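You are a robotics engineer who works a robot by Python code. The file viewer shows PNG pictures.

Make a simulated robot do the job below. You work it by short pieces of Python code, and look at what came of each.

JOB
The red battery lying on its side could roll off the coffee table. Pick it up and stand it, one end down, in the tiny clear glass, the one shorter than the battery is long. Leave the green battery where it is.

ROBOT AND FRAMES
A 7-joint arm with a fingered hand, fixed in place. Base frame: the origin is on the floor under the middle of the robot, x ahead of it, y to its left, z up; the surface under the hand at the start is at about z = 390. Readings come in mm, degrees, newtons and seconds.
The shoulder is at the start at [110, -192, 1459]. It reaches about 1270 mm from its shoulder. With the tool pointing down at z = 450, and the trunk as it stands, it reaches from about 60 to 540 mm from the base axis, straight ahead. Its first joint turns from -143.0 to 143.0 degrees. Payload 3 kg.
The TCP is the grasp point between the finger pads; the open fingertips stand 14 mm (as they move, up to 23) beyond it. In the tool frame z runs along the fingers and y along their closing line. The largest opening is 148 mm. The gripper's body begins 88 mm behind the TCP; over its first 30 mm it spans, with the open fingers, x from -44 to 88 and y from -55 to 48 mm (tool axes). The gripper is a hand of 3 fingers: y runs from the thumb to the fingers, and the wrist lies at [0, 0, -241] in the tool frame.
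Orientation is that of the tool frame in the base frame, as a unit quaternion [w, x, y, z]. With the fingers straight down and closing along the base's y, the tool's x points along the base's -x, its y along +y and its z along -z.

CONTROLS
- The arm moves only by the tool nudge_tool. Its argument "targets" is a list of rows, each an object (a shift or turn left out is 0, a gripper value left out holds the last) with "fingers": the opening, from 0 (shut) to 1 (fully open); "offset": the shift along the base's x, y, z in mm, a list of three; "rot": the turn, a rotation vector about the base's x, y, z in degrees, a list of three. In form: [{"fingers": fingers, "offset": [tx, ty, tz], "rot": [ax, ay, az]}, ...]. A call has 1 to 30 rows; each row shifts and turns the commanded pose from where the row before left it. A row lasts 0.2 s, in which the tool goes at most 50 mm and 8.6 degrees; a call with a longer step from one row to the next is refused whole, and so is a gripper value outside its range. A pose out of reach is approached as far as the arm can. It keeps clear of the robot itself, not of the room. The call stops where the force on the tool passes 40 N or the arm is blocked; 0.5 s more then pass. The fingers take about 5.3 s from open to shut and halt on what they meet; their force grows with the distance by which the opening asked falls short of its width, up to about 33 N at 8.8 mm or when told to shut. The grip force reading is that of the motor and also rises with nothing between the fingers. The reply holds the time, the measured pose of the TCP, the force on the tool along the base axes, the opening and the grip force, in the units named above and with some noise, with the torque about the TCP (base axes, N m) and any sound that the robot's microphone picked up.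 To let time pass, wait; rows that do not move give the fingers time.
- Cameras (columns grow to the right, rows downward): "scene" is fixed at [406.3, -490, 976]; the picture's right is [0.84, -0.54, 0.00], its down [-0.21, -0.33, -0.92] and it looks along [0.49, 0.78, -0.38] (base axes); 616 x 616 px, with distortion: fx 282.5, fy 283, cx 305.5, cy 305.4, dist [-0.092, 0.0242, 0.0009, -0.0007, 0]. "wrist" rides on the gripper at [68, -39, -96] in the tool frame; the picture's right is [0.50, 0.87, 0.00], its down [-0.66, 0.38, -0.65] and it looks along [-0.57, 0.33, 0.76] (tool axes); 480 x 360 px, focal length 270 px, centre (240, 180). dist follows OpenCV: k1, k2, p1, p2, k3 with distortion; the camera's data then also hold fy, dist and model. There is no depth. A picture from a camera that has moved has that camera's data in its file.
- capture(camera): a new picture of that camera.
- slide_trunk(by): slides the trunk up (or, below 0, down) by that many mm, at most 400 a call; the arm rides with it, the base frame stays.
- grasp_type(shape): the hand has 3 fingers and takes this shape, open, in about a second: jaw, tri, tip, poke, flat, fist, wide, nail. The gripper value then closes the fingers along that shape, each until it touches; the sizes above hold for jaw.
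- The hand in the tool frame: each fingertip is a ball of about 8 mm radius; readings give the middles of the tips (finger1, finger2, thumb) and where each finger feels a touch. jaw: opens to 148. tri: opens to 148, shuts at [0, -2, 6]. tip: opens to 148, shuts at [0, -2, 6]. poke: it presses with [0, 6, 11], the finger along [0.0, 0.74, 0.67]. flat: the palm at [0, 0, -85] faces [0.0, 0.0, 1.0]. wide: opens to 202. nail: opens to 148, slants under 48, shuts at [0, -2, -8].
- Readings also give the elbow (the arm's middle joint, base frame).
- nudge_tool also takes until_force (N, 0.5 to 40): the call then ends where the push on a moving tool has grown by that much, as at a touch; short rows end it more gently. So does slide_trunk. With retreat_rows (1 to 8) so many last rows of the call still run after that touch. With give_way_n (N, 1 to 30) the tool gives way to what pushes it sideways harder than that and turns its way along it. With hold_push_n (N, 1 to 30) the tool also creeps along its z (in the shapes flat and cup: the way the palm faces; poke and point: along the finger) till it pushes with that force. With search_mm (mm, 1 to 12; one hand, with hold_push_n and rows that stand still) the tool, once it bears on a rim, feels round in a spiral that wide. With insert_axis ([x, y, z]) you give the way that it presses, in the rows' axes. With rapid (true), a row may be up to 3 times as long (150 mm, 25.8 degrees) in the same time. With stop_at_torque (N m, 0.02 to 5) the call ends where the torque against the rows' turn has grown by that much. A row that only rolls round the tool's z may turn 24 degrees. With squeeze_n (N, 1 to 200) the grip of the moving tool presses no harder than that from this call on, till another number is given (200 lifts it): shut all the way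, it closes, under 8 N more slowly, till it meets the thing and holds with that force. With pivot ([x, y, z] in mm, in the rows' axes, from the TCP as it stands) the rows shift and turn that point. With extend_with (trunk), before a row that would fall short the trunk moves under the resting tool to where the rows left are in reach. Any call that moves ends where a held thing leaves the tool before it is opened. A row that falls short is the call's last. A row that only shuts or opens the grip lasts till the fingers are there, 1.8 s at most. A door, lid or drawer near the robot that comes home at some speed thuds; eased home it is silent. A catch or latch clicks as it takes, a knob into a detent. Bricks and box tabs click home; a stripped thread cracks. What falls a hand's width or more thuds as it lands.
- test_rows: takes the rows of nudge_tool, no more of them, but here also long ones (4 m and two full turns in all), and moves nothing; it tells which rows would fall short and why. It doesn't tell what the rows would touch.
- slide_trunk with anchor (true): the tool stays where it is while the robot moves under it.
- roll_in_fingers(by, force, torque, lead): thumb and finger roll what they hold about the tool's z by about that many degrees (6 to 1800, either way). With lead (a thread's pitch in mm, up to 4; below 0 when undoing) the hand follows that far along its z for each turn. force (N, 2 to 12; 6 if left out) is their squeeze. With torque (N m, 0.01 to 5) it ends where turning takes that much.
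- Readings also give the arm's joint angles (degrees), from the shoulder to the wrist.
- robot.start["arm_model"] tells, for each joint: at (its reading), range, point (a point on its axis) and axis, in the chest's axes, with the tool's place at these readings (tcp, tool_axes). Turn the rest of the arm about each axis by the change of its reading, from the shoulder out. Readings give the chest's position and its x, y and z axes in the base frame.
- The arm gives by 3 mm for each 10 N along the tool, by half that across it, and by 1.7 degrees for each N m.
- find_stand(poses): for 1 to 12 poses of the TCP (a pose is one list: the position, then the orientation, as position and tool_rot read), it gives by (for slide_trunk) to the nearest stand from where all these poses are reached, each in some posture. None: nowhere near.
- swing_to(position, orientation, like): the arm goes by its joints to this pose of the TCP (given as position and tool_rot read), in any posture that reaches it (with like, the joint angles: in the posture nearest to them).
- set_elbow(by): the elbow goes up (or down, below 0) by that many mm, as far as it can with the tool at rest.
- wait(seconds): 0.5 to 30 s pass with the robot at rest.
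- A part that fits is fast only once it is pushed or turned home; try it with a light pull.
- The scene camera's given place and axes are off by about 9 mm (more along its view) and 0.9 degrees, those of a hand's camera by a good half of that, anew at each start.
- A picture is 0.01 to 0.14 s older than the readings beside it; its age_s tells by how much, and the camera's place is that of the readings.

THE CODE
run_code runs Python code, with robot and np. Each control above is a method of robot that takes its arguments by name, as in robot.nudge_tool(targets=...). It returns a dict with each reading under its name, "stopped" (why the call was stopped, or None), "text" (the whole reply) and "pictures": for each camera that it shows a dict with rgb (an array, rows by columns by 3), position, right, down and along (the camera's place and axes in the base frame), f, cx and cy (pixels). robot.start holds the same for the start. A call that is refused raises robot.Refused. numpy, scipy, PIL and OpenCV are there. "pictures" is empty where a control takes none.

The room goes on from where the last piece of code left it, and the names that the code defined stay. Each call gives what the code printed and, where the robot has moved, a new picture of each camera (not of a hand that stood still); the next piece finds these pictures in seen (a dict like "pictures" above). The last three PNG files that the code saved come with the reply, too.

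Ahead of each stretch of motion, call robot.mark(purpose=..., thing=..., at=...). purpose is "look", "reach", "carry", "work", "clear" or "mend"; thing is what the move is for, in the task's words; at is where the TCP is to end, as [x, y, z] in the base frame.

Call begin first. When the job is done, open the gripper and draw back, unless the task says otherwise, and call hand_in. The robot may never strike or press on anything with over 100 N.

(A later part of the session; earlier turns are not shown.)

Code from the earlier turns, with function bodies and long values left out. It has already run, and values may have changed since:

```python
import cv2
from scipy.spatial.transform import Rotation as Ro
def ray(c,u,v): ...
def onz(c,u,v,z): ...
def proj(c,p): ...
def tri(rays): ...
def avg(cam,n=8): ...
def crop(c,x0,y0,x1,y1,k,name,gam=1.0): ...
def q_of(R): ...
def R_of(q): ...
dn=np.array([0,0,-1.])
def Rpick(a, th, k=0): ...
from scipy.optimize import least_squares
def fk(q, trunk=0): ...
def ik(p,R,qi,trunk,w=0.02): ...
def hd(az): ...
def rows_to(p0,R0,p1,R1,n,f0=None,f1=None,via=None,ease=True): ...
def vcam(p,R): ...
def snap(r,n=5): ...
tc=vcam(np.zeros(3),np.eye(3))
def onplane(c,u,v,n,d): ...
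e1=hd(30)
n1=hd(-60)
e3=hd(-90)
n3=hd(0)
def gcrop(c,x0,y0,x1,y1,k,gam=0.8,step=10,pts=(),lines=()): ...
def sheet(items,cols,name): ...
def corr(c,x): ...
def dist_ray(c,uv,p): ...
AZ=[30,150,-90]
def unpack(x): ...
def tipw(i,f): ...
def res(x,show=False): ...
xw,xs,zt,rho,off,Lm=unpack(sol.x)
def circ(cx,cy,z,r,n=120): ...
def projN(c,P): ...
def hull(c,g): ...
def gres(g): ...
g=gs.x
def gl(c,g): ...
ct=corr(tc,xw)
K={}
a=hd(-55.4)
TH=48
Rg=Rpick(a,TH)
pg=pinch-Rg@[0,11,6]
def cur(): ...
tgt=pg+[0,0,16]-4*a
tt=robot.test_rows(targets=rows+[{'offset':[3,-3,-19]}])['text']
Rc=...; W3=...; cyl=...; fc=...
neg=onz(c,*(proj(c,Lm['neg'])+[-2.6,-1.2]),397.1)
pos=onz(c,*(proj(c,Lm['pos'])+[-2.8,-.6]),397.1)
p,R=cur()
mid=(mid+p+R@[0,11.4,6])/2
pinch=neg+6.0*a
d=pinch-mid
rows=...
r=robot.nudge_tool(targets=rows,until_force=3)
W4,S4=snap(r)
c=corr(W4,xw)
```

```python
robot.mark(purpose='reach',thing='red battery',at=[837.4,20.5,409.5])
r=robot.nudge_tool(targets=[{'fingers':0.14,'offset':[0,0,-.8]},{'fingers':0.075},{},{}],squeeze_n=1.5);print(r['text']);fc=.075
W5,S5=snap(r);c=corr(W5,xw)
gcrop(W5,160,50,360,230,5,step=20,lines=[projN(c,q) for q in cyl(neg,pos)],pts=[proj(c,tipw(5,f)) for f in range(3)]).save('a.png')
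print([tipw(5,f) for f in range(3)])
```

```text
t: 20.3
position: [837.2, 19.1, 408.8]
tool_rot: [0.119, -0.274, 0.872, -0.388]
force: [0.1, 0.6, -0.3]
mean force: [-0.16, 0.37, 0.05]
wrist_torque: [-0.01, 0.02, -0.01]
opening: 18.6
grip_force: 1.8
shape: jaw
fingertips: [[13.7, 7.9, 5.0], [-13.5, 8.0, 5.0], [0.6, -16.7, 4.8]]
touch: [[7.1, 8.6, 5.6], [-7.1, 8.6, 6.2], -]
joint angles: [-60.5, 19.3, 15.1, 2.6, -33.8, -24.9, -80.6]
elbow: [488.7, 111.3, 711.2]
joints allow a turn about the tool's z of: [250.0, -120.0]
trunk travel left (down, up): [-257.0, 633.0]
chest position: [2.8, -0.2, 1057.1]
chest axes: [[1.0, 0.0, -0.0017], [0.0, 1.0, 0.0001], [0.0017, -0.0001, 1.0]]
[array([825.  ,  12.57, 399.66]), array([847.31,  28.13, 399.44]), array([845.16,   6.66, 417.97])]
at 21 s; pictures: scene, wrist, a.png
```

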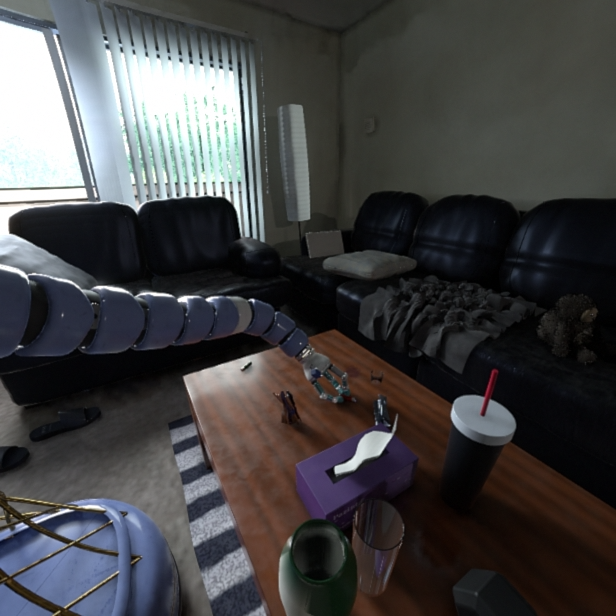

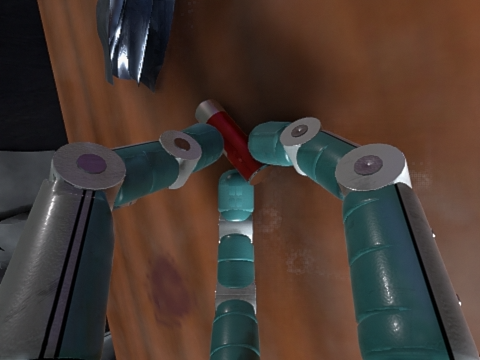

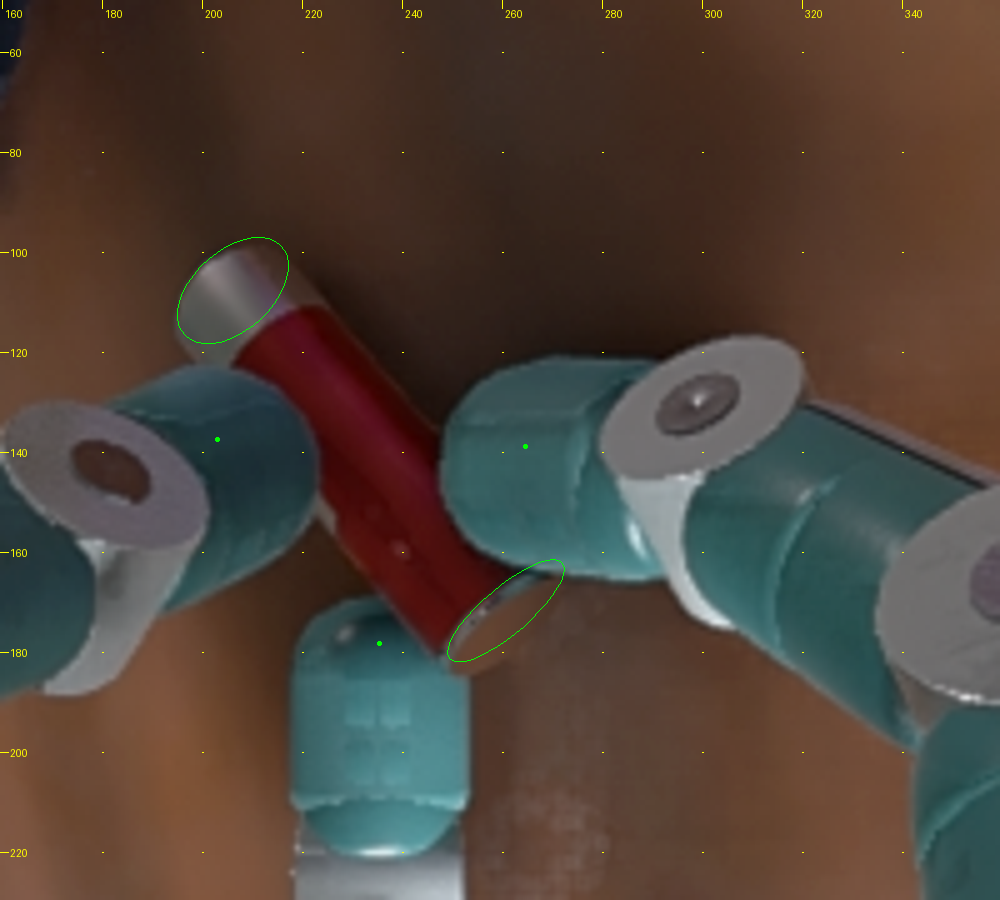

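```python
robot.mark(purpose='carry',thing='red battery',at=[974,19,445])
def off(v): return {'offset':[float(x) for x in v]}
r=robot.nudge_tool(targets=[off([0,0,3]),off(.5*a+[0,0,4]),off(1*a+[0,0,4]),off(1.5*a+[0,0,4])]);print(r['text'])
W6,S6=snap(r);c=corr(W6,xw)
gcrop(W6,160,50,360,230,5,step=20,lines=[projN(c,q) for q in cyl(neg,pos)],pts=[proj(c,tipw(6,f)) for f in range(3)]).save('a.png')
```

```text
t: 22.3
position: [839.8, 17.3, 425.1]
tool_rot: [0.119, -0.274, 0.872, -0.387]
force: [0.0, 0.8, 0.4]
wrist_torque: [0.02, 0.01, 0.01]
opening: 18.6
grip_force: 1.5
shape: jaw
fingertips: [[13.7, 7.9, 5.0], [-13.5, 8.0, 5.0], [0.6, -16.7, 4.8]]
touch: [[6.9, 8.9, 5.9], [-7.9, 9.9, 6.0], -]
joint angles: [-63.9, 19.4, 17.5, 2.6, -31.4, -24.9, -82.7]
elbow: [486.4, 113.7, 718.1]
joints allow a turn about the tool's z of: [260.0, -120.0]
trunk travel left (down, up): [-257.0, 633.0]
chest position: [2.8, -0.2, 1057.1]
chest axes: [[1.0, 0.0, -0.0017], [0.0, 1.0, 0.0001], [0.0017, -0.0001, 1.0]]
at 23 s; pictures: scene, wrist, a.png
```

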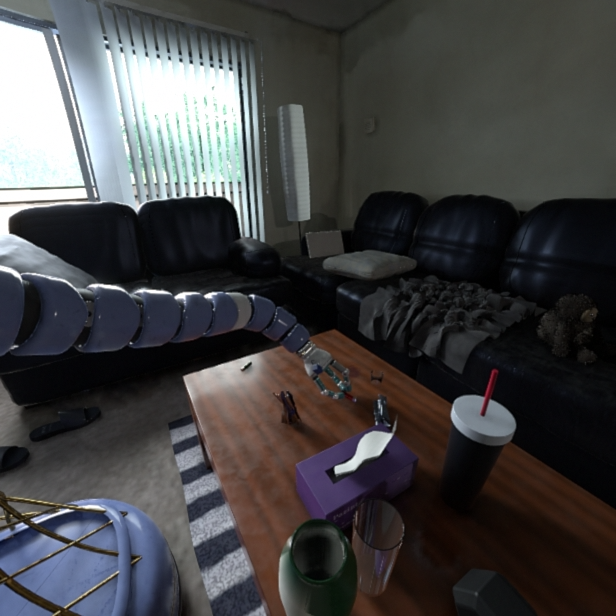

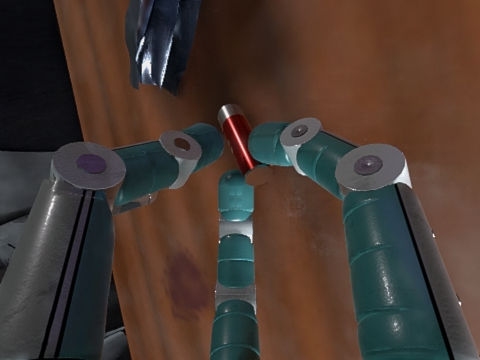

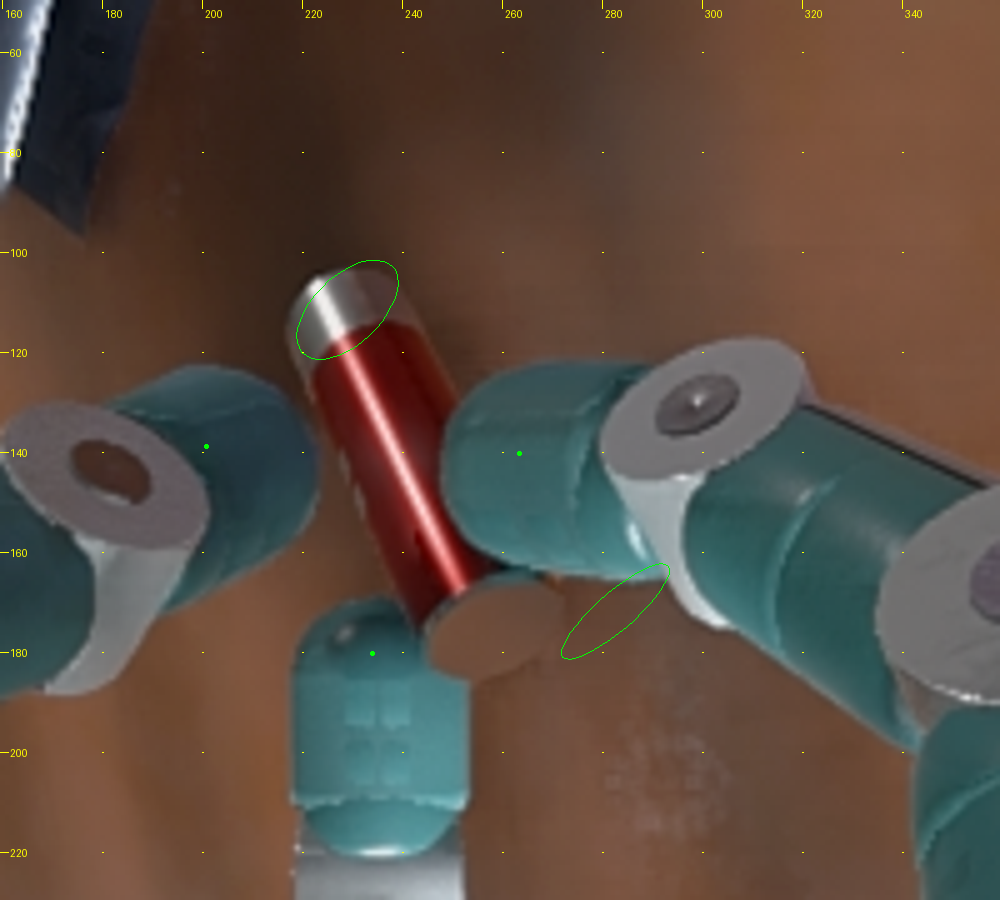

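```python
ex=np.array([1.,0,0])
def inhand(un,up):
    n=onplane(ct,*un,ex,0);p=onplane(ct,*up,ex,0);u=(p-n);Lb=np.linalg.norm(u);u/=Lb
    q=np.array([0,8.8,5.9])-n
    print('neg',n,'pos',p,'len',Lb,'angle from z toward +y',np.degrees(np.arctan2(u[1],u[2])),'pinch along',q@u,'across',np.cross(u,q)[0]);return n,p
inhand((259.5,174.3),(204.7,110));inhand((258.5,175),(227.5,113))
sheet([(W5,185,90,285,195,7),(W6,185,90,285,195,7)],2,'a.png')
```

```text
neg [ 0.   13.2   0.69] pos [  0.   -18.76  34.27] len 46.36127538739729 angle from z toward +y -43.58003204008269 pinch along 6.807445980499072 across -0.4076284583075207
neg [ 0.   12.58 -0.19] pos [ 0.   -5.49 43.84] len 47.58967704267706 angle from z toward +y -22.31376103143596 pinch along 7.070324904435605 across 1.1848316330490976
at 23 s; pictures: a.png
```

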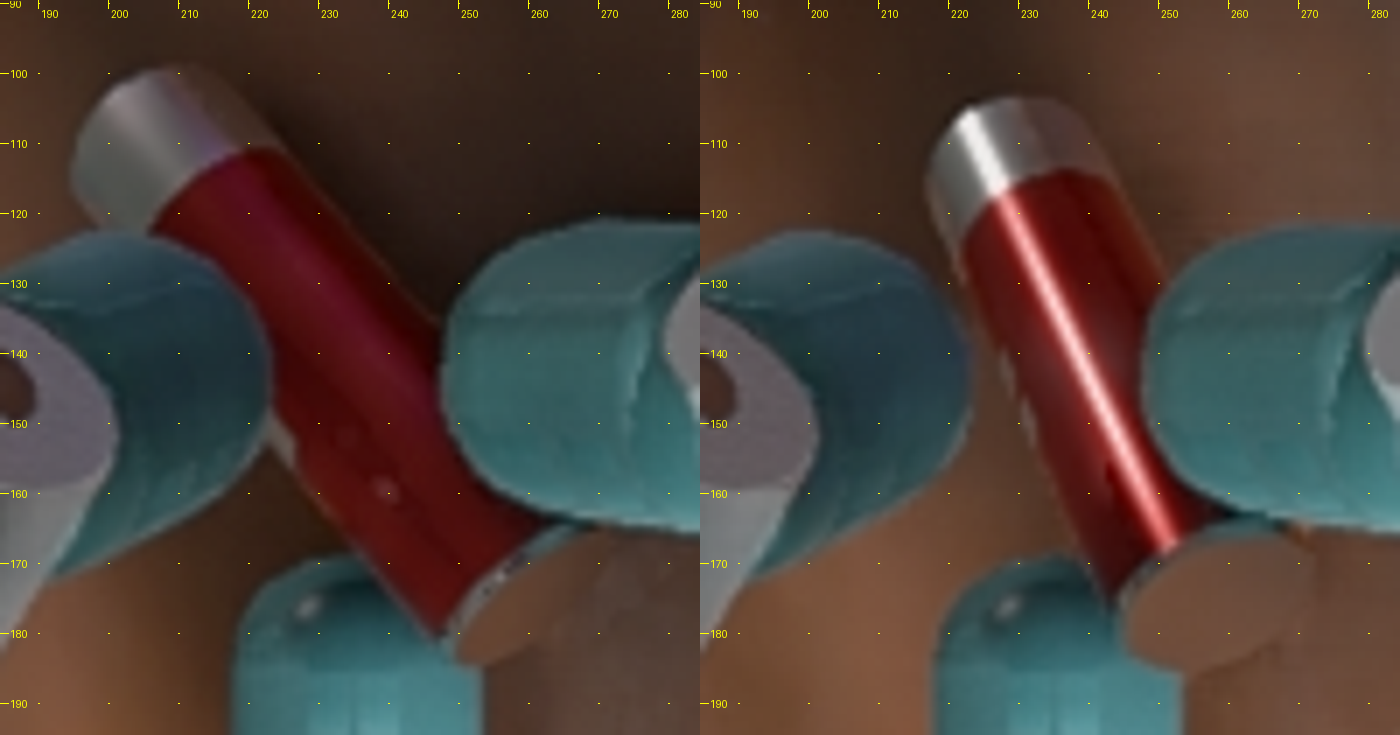

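```python
rows=[off(f*a+[0,0,z]) for f,z in ((2,3.5),(4,4.5),(5,4.5),(6,4.5),(6,4.5),(3,3.5))]
r=robot.nudge_tool(targets=rows);print(r['text'])
W7,S7=snap(r,3);c=corr(W7,xw)
gcrop(W7,190,80,320,200,8).save('a.png')
gcrop(S7,310,350,400,420,12,0.6).save('b.png')
```

```text
t: 26.4
position: [853.8, -4.4, 447.7]
tool_rot: [0.118, -0.273, 0.873, -0.387]
force: [-0.9, -0.2, -0.6]
wrist_torque: [0.03, -0.01, 0.0]
opening: 18.6
grip_force: 2.2
shape: jaw
fingertips: [[12.8, 6.7, 4.7], [-12.8, 7.8, 5.6], [0.6, -16.7, 4.8]]
joint angles: [-66.7, 20.0, 20.6, 1.9, -29.9, -24.2, -85.8]
elbow: [500.1, 106.1, 738.2]
joints allow a turn about the tool's z of: [260.0, -120.0]
trunk travel left (down, up): [-257.0, 633.0]
chest position: [2.8, -0.2, 1057.1]
chest axes: [[1.0, 0.0, -0.0017], [0.0, 1.0, 0.0001], [0.0017, -0.0001, 1.0]]
at 27 s; pictures: scene, wrist, a.png, b.png
```

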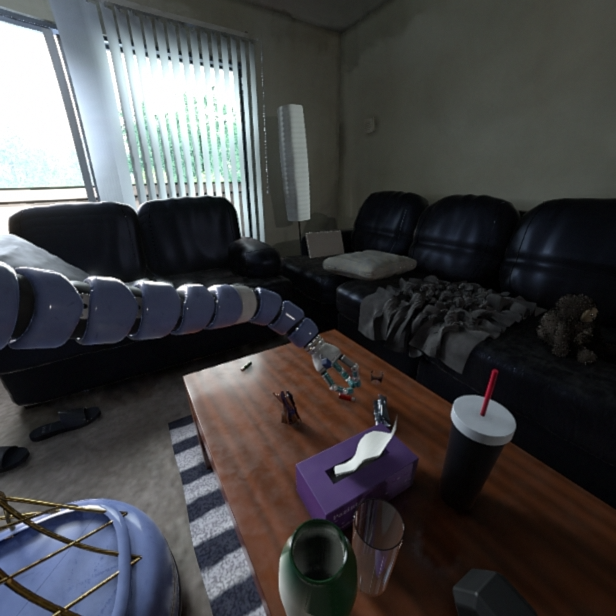

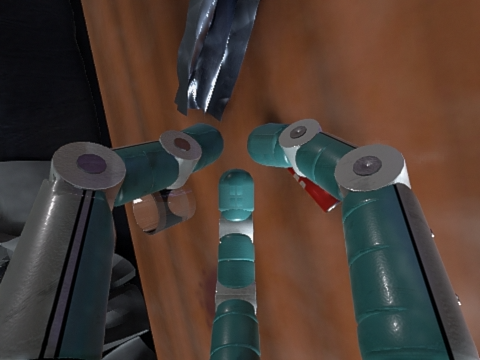

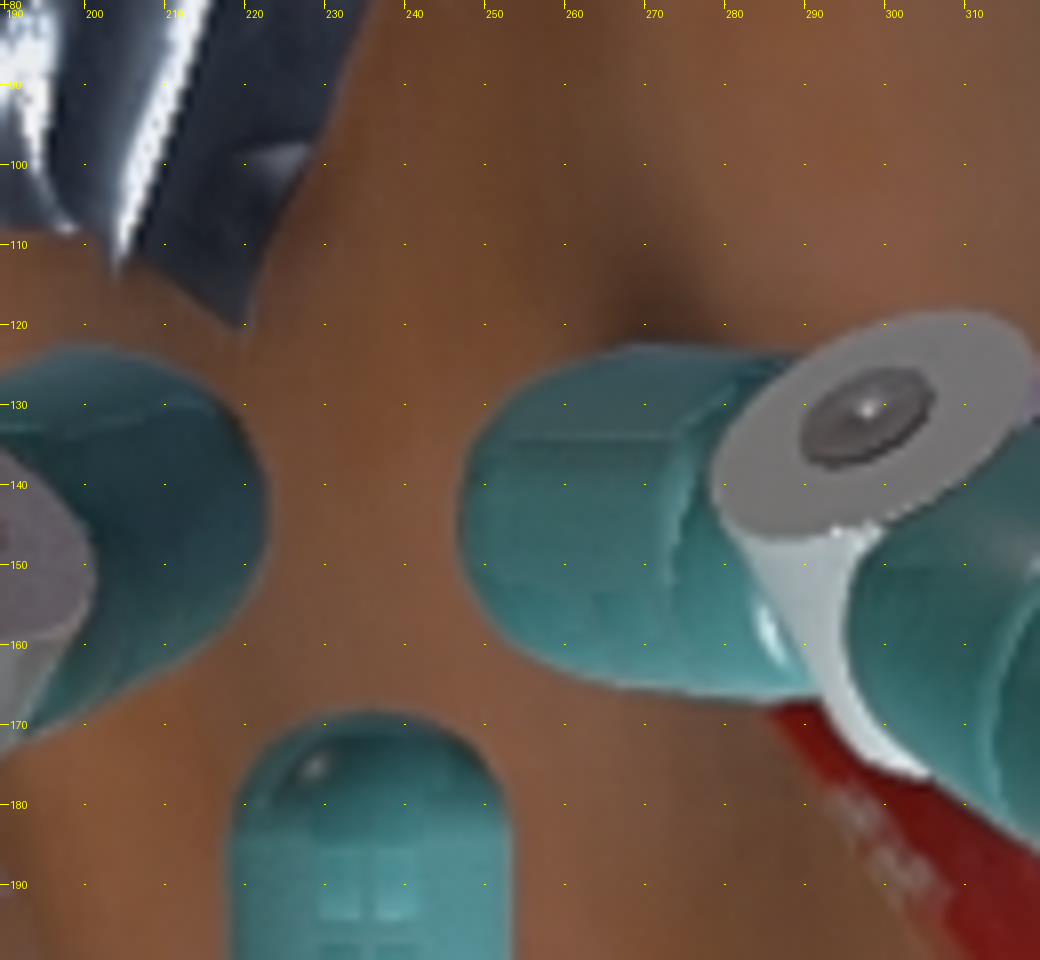

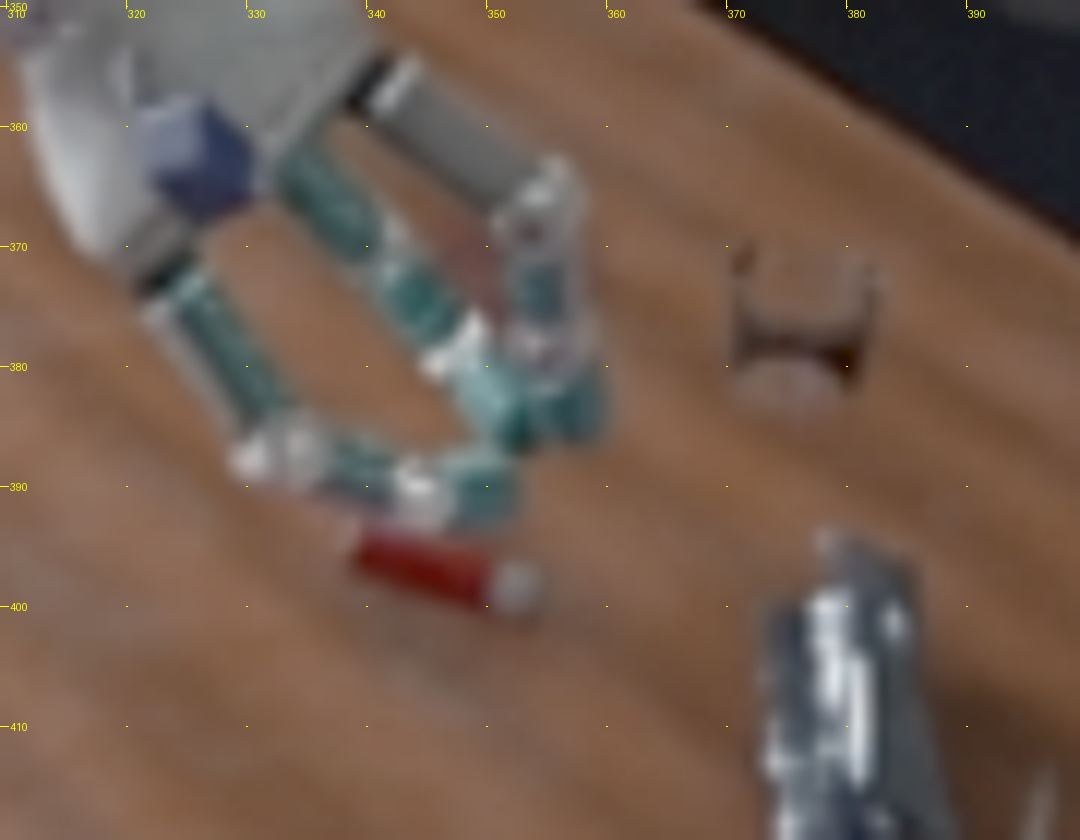

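```python
W7b=avg('wrist',3)
c=corr(W7b,xw)
gcrop(W7b,270,150,350,225,12,lines=[projN(c,q) for q in cyl(neg,pos)]).save('a.png')
gcrop(W7b,120,175,210,245,12,lines=gl(c,g)).save('b.png')
print(np.abs(W7b['rgb'].astype(float)-W7['rgb'])[165:215,280:345].max())
print(proj(c,Lm['wrap']))
```

```text
209.0
[221.67 121.69]
at 29 s; pictures: a.png, b.png
```

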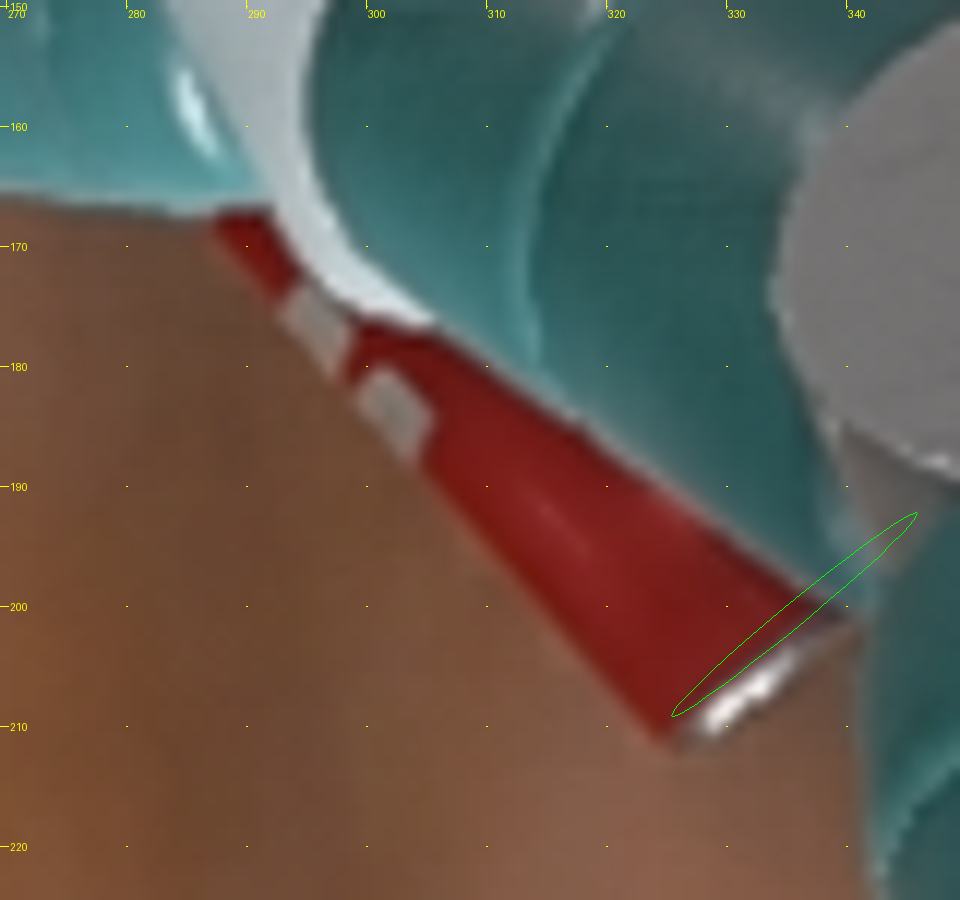

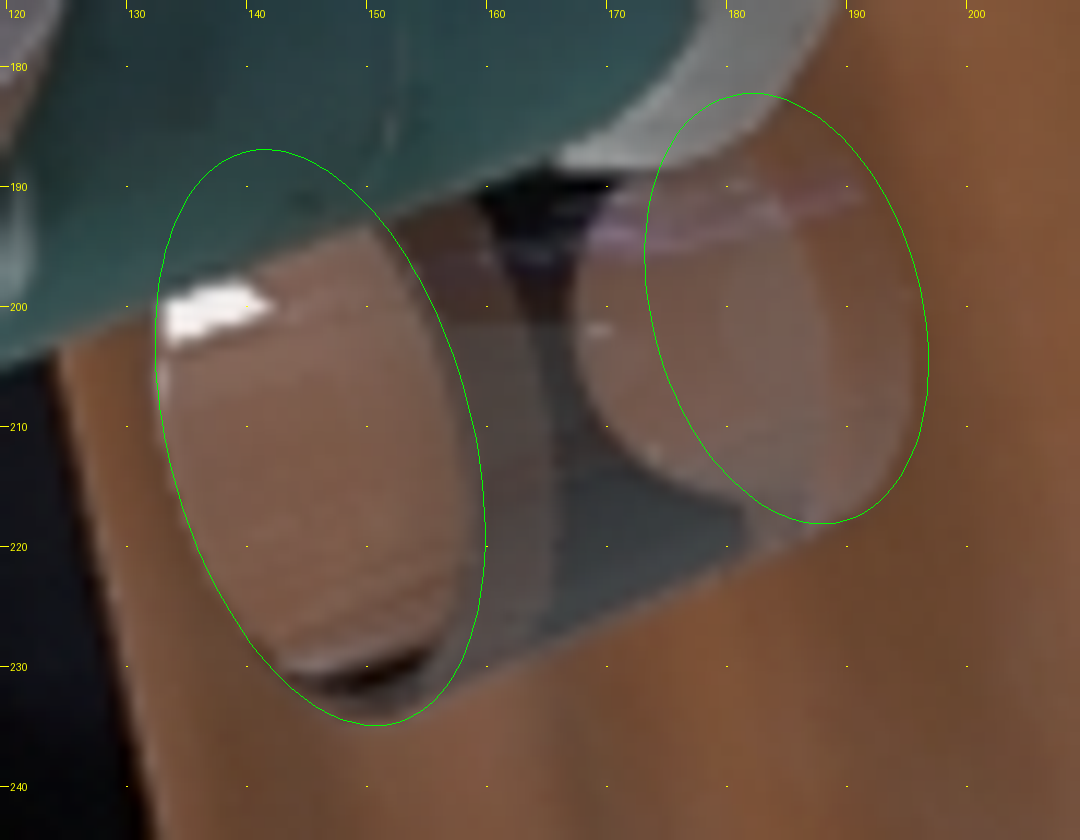

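```python
import time
def redc(c,box):
    x0,y0,x1,y1=box;im=c['rgb'][y0:y1,x0:x1].astype(float)
    m=(im[...,0]>3.0*im[...,1])&(im[...,0]>45);ys,xs_=np.nonzero(m);return m.sum(),round(xs_.mean()+x0,2),round(ys.mean()+y0,2)
bx=(280,160,350,220)
print(redc(W7,bx),redc(W7b,bx))
for i in range(6):
    w=robot.capture(camera='wrist')['pictures']['wrist'];print(redc(w,bx));time.sleep(.3)
gcrop(w,270,150,350,225,12,lines=[projN(c,q) for q in cyl(neg,pos)]).save('a.png')
```

```text
(np.int64(679), np.float64(317.48), np.float64(194.89)) (np.int64(467), np.float64(317.3), np.float64(193.36))
(np.int64(469), np.float64(317.16), np.float64(193.27))
(np.int64(467), np.float64(317.1), np.float64(193.26))
(np.int64(465), np.float64(317.21), np.float64(193.32))
(np.int64(472), np.float64(317.16), np.float64(193.3))
(np.int64(461), np.float64(317.34), np.float64(193.38))
(np.int64(467), np.float64(317.25), np.float64(193.35))
at 33 s; pictures: a.png
```

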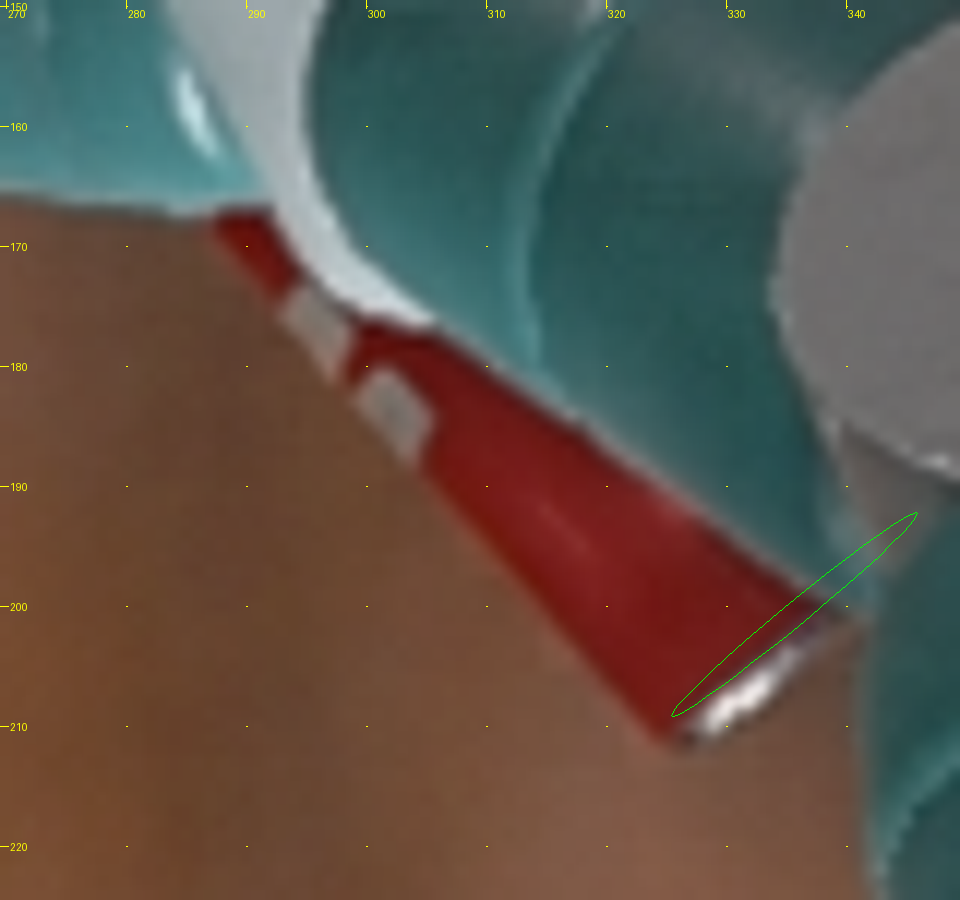

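```python
def axis_from_sil(c,uv0,uv1,inside,z=397.1,rad=7.1):
    o,d0=ray(c,*uv0);_,d1=ray(c,*uv1);n=np.cross(d0,d1);n/=np.linalg.norm(n)
    if ray(c,*inside)[1]@n<0:n=-n
    o=o+rad*n;return [o+d*(z-o[2])/d[2] for d in (d0,d1)]
n_,q_=axis_from_sil(c,(325.3,212.8),(286.2,168),(320,195));print(n_,q_,np.degrees(np.arctan2(*(q_-n_)[[1,0]])),neg)
neg=n_;pos=neg+48*(q_-n_)/np.linalg.norm(q_-n_)
p,R=cur()
pinch=neg+4.2*a;pinch[2]=398.7
pg=pinch-Rg@[0,10.8,5.6];print(pg)
rows=rows_to(p,Rc,pg,Rc,9,via=pg+[0,0,30]+2*a)
rows[0]['fingers']=0.19
rows+=[off([0,0,-.6])]*2
robot.mark(purpose='mend',thing='red battery',at=[float(v) for v in pg])
r=robot.nudge_tool(targets=rows,until_force=3,squeeze_n=9);print(r['text']);fc=.19
W8,S8=snap(r,3);c=corr(W8,xw)
gcrop(W8,160,50,360,230,5,step=20,lines=[projN(c,q) for q in cyl(neg,pos)],pts=[proj(c,tipw(-1,f)) for f in range(3)]).save('a.png')
print([tipw(-1,f) for f in range(3)])
```

```text
[832.93  29.33 397.1 ] [852.05   1.3  397.1 ] -55.699444374870666 [832.51  27.22 397.1 ]
[837.05  23.35 410.47]
t: 35.5
position: [837.3, 24.2, 411.7]
tool_rot: [0.119, -0.274, 0.872, -0.388]
force: [0.4, 0.0, -0.1]
wrist_torque: [-0.02, 0.02, 0.0]
opening: 27.4
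grip_force: 0.0
shape: jaw
fingertips: [[18.0, 10.9, 6.7], [-19.2, 11.5, 5.8], [-0.2, -21.7, 5.4]]
joint angles: [-59.9, 19.5, 14.6, 2.6, -34.5, -25.0, -80.4]
elbow: [491.0, 115.1, 710.1]
joints allow a turn about the tool's z of: [250.0, -120.0]
trunk travel left (down, up): [-257.0, 633.0]
chest position: [2.7, -0.1, 1057.1]
chest axes: [[1.0, 0.0, -0.0017], [0.0, 1.0, 0.0001], [0.0017, -0.0001, 1.0]]
[array([821.13,  15.82, 399.21]), array([851.08,  37.91, 399.18]), array([848.1 ,   9.1 , 424.17])]
at 35 s; pictures: scene, wrist, a.png
```

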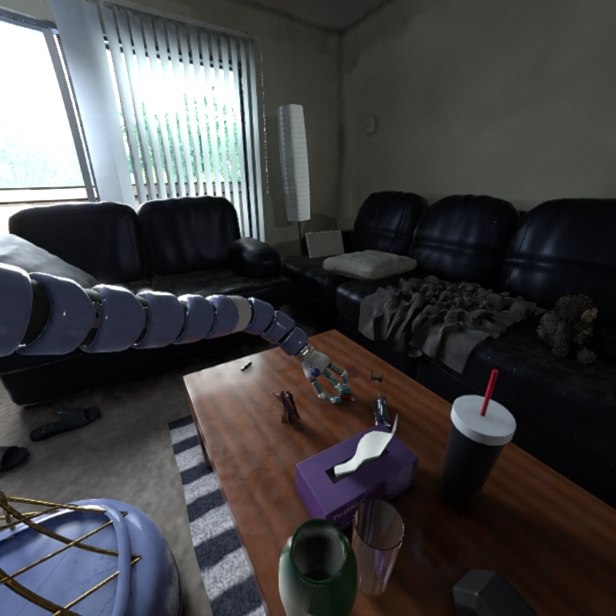

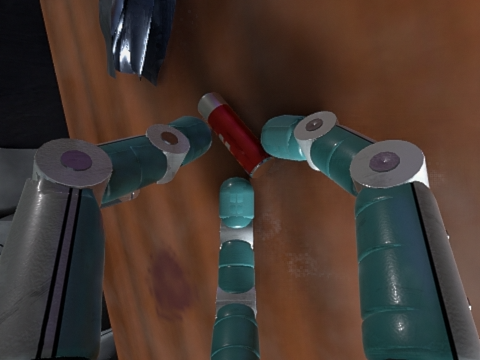

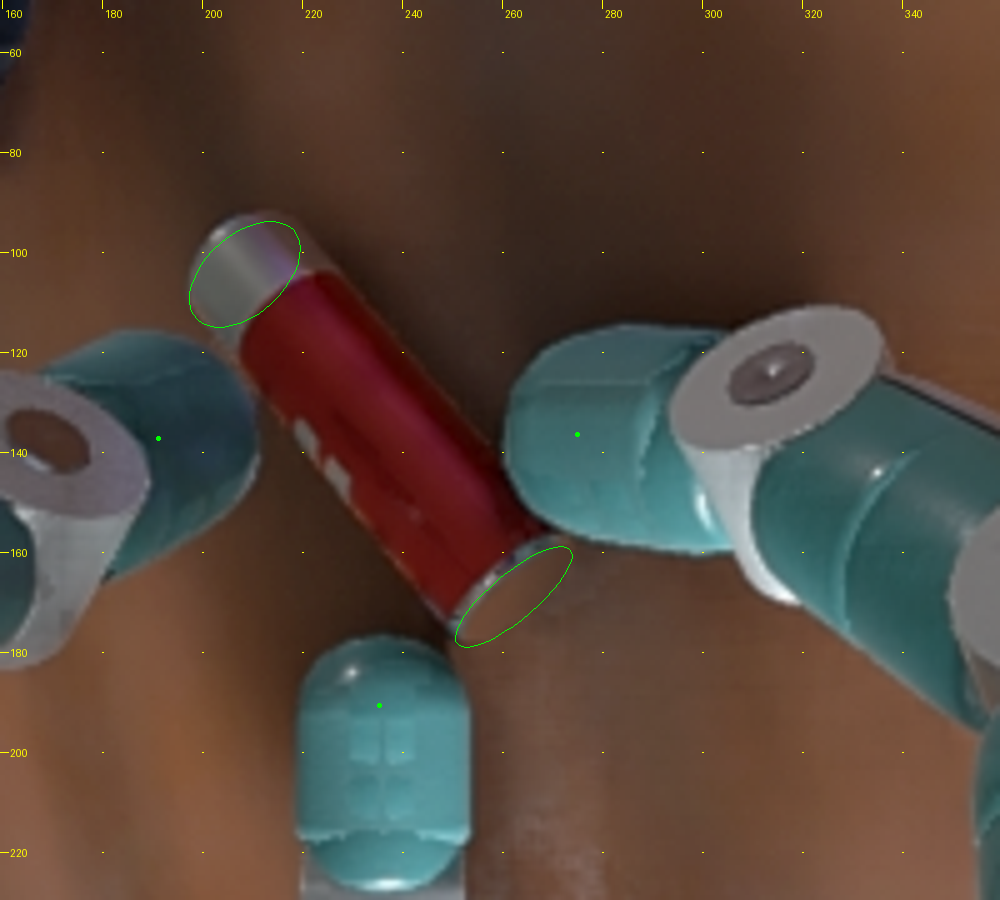

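```python
rows=[dict(off(1.6*a+[0,0,-2.4]),fingers=.16),dict(off([0,0,-1.3]),fingers=.125),{'fingers':0.0},{}]
r=robot.nudge_tool(targets=rows,squeeze_n=9);print(r['text']);fc=0
W9,S9=snap(r,2);c=corr(W9,xw)
sheet([(W5,185,90,285,195,7),(W9,185,90,285,195,7)],2,'a.png')
print([tipw(-1,f) for f in range(3)])
```

```text
t: 36.7
position: [837.8, 23.3, 406.8]
tool_rot: [0.119, -0.274, 0.872, -0.388]
force: [0.3, 0.2, 0.2]
mean force: [0.43, 0.08, 0.04]
wrist_torque: [0.0, 0.03, 0.02]
opening: 20.3
grip_force: 8.5
shape: jaw
fingertips: [[13.2, 4.1, 3.1], [-13.0, 3.8, 2.8], [-0.5, -9.4, 1.2]]
touch: [[7.5, 5.5, 3.8], [-6.8, 6.1, 4.8], [0.0, -4.0, 6.7]]
joint angles: [-58.6, 19.6, 14.0, 2.4, -35.3, -24.8, -79.9]
elbow: [494.6, 110.6, 709.9]
joints allow a turn about the tool's z of: [250.0, -120.0]
trunk travel left (down, up): [-257.0, 633.0]
chest position: [2.8, -0.2, 1057.1]
chest axes: [[1.0, 0.0, -0.0017], [0.0, 1.0, 0.0001], [0.0017, -0.0001, 1.0]]
[array([826.68,  16.13, 401.75]), array([848.19,  31.09, 402.04]), array([842.34,  17.69, 412.97])]
at 37 s; pictures: scene, wrist, a.png
```

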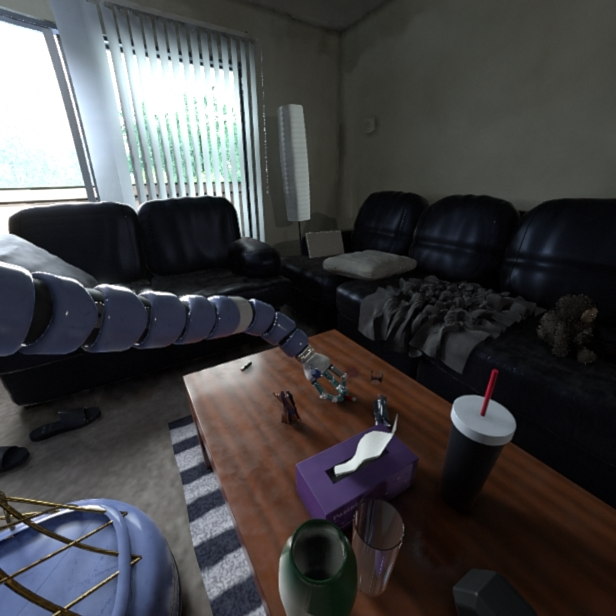

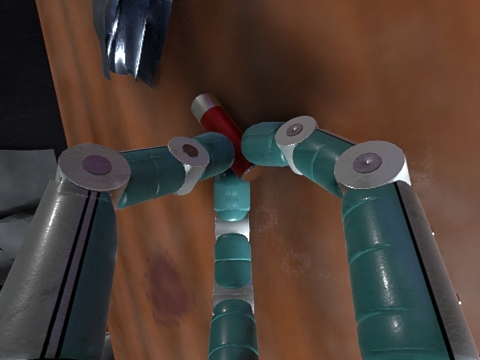

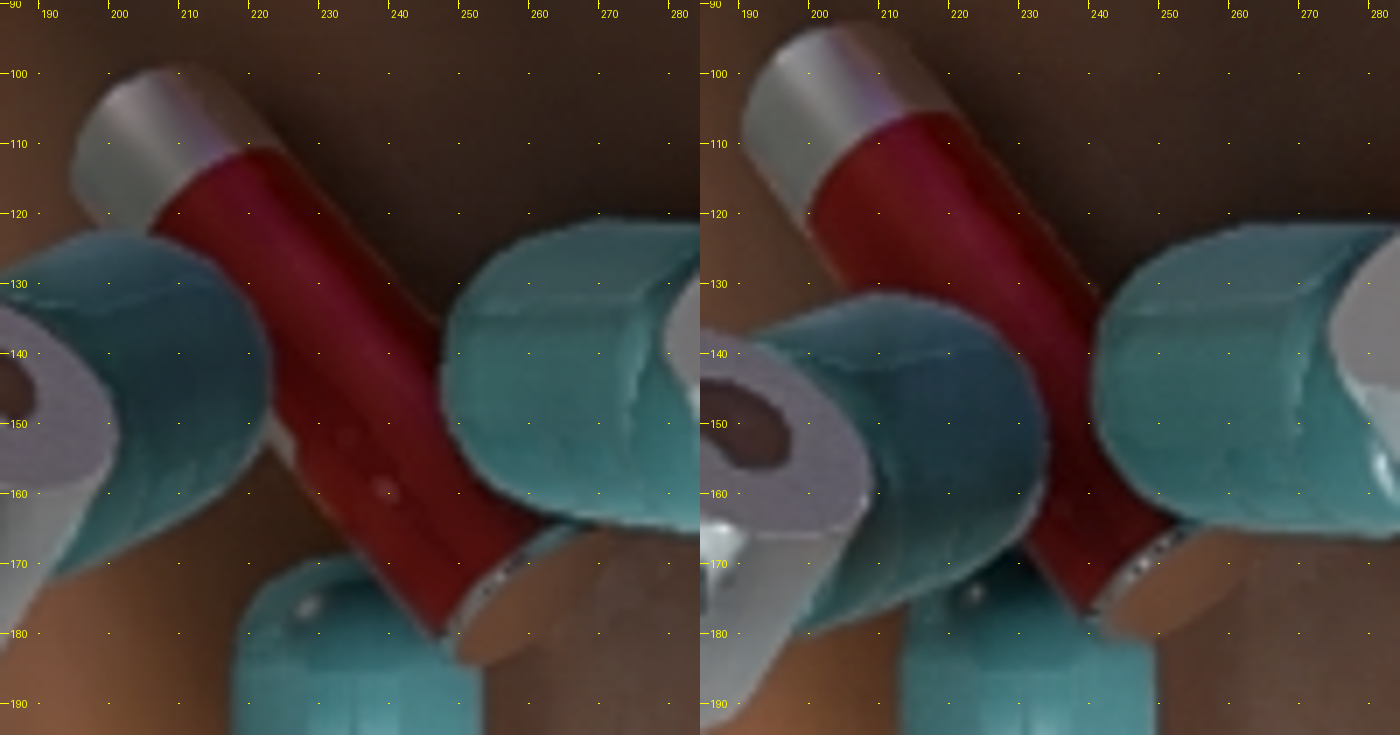

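```python
inhand((252,172.3),(201.5,104.5))
robot.mark(purpose='carry',thing='red battery',at=[974,19,445])
r=robot.nudge_tool(targets=[off([0,0,4]),off([0,0,7])]);print(r['text'])
W10,S10=snap(r,1);c=corr(W10,xw)
w=robot.capture(camera='wrist')['pictures']['wrist']
sheet([(W10,180,85,280,190,7),(w,180,85,280,190,7)],2,'a.png')
bx=(180,85,280,190);print(redc(W9,bx),redc(W10,bx),redc(w,bx))
```

```text
neg [ 0.    8.99 -0.38] pos [  0.   -21.07  38.32] len 48.99915896956202 angle from z toward +y -37.84137782222441 pinch along 5.075679268532411 across -3.6994694512085813
t: 37.7
position: [837.7, 23.7, 417.4]
tool_rot: [0.119, -0.275, 0.872, -0.387]
force: [-0.4, -0.2, -0.5]
wrist_torque: [0.0, 0.01, 0.01]
opening: 20.2
grip_force: 8.8
shape: jaw
fingertips: [[13.2, 4.1, 3.1], [-13.0, 3.8, 2.8], [-0.5, -9.4, 1.2]]
touch: [[6.9, 5.0, 3.7], [-6.8, 5.4, 3.2], [-0.7, -3.6, 7.2]]
joint angles: [-61.5, 19.5, 15.7, 2.6, -33.3, -25.0, -81.4]
elbow: [490.1, 115.5, 714.2]
joints allow a turn about the tool's z of: [250.0, -120.0]
trunk travel left (down, up): [-257.0, 633.0]
chest position: [2.8, -0.1, 1057.1]
chest axes: [[1.0, -0.0001, -0.0017], [0.0001, 1.0, 0.0], [0.0017, 0.0, 1.0]]
(np.int64(699), np.float64(219.7), np.float64(126.15)) (np.int64(836), np.float64(221.61), np.float64(125.31)) (np.int64(744), np.float64(220.41), np.float64(124.39))
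at 38 s; pictures: scene, wrist, a.png
```

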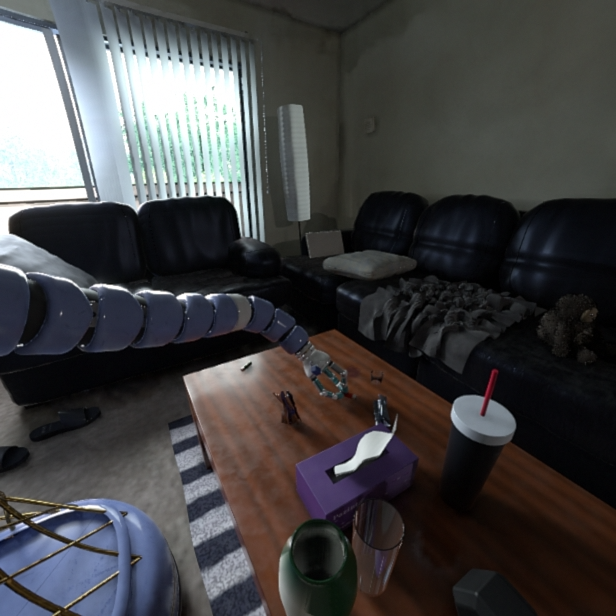

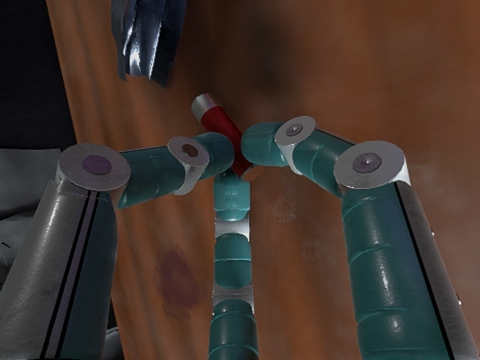

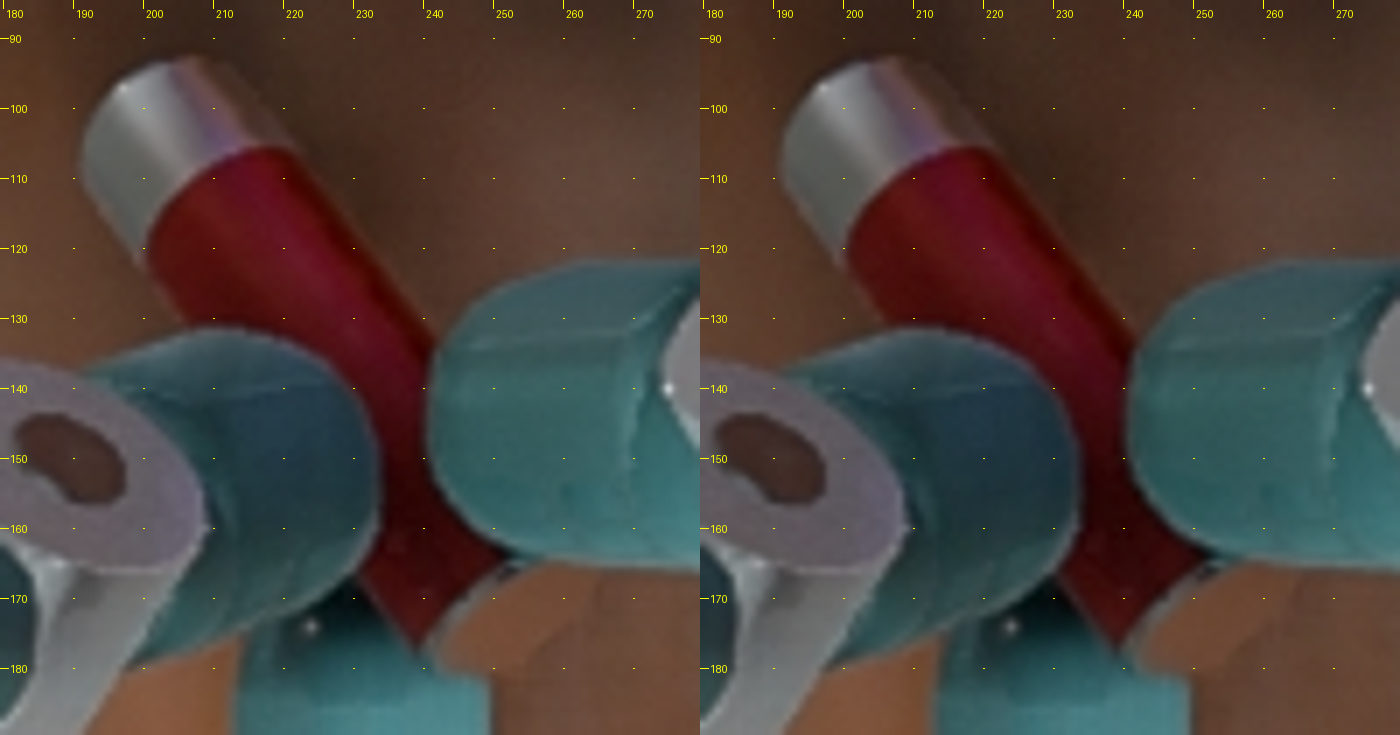

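```python
def sd_hull(c,P,uvs):
    h=cv2.convexHull(projN(c,P).astype(np.float32));return np.array([cv2.pointPolygonTest(h,(float(u),float(v)),True) for u,v in uvs])
OUT=[(191,107),(192.5,101),(197,95.8),(202,93.3),(207,92.3),(215,98),(221.3,106),(232,120.5),(241,132),(194,115),(200,122.8),(206,131),(231,168),(239,178.3),(246,181.7),(254,179),(261,172.5),(264,166)]
BAND=[(200,121),(202,114.5),(208,108.3),(214,105.6),(220,105.7)]
def bres(x):
    n=x[:3];u=np.array([x[3],x[4],1.]);u/=np.linalg.norm(u)
    o=[sd_hull(ct,np.vstack(cyl(n,n+x[5]*u,n=90)),OUT)/.4,sd_hull(ct,cyl(n,n+x[6]*u,n=90)[1],BAND)/.4,[(n+5.5*u)[0]/.4,(x[5]-48.3)/.6,x[3]/.03]]
    return np.concatenate(o)
def nj(f,h): return lambda x:np.array([(f(x+hh*e)-f(x-hh*e))/(2*hh) for hh,e in zip(h,np.eye(len(x)))]).T
bs=least_squares(bres,[0,9,-.4,0,-.777,48.5,39],jac=nj(bres,[.05,.05,.05,.001,.001,.05,.05]))
bn=bs.x[:3];bu=np.r_[bs.x[3:5],1];bu/=np.linalg.norm(bu);print(bs.x,bu,np.degrees(np.arctan2(bu[1],bu[2])),np.abs(bs.fun).max())
AZP=0;LEAN=7
h=hd(AZP);beta=-np.degrees(np.arctan2(bu[1],bu[2]))+LEAN
Rpl=Rpick(-h,-beta)
want=np.cos(np.radians(LEAN))*dn+np.sin(np.radians(LEAN))*h
Rpl=Ro.from_rotvec(np.cross(Rpl@bu,want)).as_matrix()@Rpl
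G=np.array([g[0],g[1],zt+g[2]])
foot=G-4*h+[0,0,12]
pa=foot-Rpl@(bn+50*bu);print(pa,Rpl@bu)
p,R=cur()
rows=rows_to(p,Rc,pa,Rpl,24,via=[870,22,535])
print(np.linalg.norm(Ro.from_matrix(Rpl@Rc.T).as_rotvec(degrees=True)),max(np.linalg.norm(x['rot']) for x in rows))
print(robot.test_rows(targets=rows+[off([0,0,-45])])['text'])
HP={'foot':bn+50*bu,'cam':[88,-55,-88],**{f'pip{i}':np.r_[63*hd(z)[:2],-44] for i,z in enumerate(AZ)}}
pp,RR=p.copy(),Rc.copy();q=np.array(r['joint angles'])
for i,x in enumerate(rows):
    pp=pp+x['offset'];RR=Ro.from_rotvec(x['rot'],degrees=True).as_matrix()@RR
    q,e=ik(pp,RR,q,-320)
    if i%3==2:print(i,{k:(pp+RR@v).round(0).tolist() for k,v in HP.items()},q.round(0),fk(q,-320)[0][6:14,2].min().round())
```

```text
[-0.09  9.4   0.04  0.01 -0.77 49.22 38.94] [ 0.01 -0.61  0.79] -37.67581754713576 2.5548141633942145
[957.12  18.91 484.49] [ 0.12  0.   -0.99]
142.1700143156171 7.394403956375055
every row is in reach
fingertips at the last pose, as now bent (base frame): [[963.0, 31.0, 440.0], [963.0, 5.0, 441.0], [952.0, 18.0, 431.0]]
2 {'foot': [864.0, -14.0, 422.0], 'cam': [744.0, -4.0, 525.0], 'pip0': [770.0, 46.0, 439.0], 'pip1': [867.0, 94.0, 454.0], 'pip2': [841.0, 5.0, 510.0]} [-65.  20.  19.   3. -26. -25. -76.] 610.0
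5 {'foot': [868.0, -14.0, 438.0], 'cam': [740.0, 0.0, 531.0], 'pip0': [785.0, 59.0, 460.0], 'pip1': [886.0, 83.0, 492.0], 'pip2': [839.0, -8.0, 527.0]} [-69.  20.  24.   3. -16. -25. -68.] 648.0
8 {'foot': [876.0, -12.0, 452.0], 'cam': [742.0, 12.0, 532.0], 'pip0': [808.0, 72.0, 482.0], 'pip1': [906.0, 64.0, 530.0], 'pip2': [836.0, -19.0, 536.0]} [-73.  20.  28.   3.  -6. -24. -56.] 682.0
11 {'foot': [890.0, -7.0, 459.0], 'cam': [753.0, 31.0, 528.0], 'pip0': [838.0, 83.0, 504.0], 'pip1': [922.0, 39.0, 557.0], 'pip2': [835.0, -22.0, 533.0]} [-76.  20.  32.   3.   5. -22. -44.] 703.0
14 {'foot': [909.0, 1.0, 460.0], 'cam': [774.0, 55.0, 522.0], 'pip0': [871.0, 87.0, 521.0], 'pip1': [934.0, 12.0, 569.0], 'pip2': [840.0, -17.0, 521.0]} [-78.  20.  35.   2.  15. -20. -30.] 706.0
17 {'foot': [931.0, 8.0, 455.0], 'cam': [803.0, 79.0, 516.0], 'pip0': [904.0, 86.0, 533.0], 'pip1': [941.0, -11.0, 566.0], 'pip2': [852.0, -6.0, 503.0]} [-79.  17.  36.   2.  25. -18. -14.] 695.0
20 {'foot': [953.0, 15.0, 448.0], 'cam': [832.0, 97.0, 511.0], 'pip0': [930.0, 80.0, 537.0], 'pip1': [945.0, -27.0, 553.0], 'pip2': [867.0, 8.0, 485.0]} [-79.  17.  36.   2.  29. -14.   0.] 675.0
23 {'foot': [970.0, 19.0, 441.0], 'cam': [856.0, 107.0, 507.0], 'pip0': [949.0, 74.0, 537.0], 'pip1': [949.0, -35.0, 539.0], 'pip2': [881.0, 19.0, 471.0]} [-77.  17.  34.   1.  29. -12.  11.] 656.0
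at 38 s; pictures: scene, wrist
```

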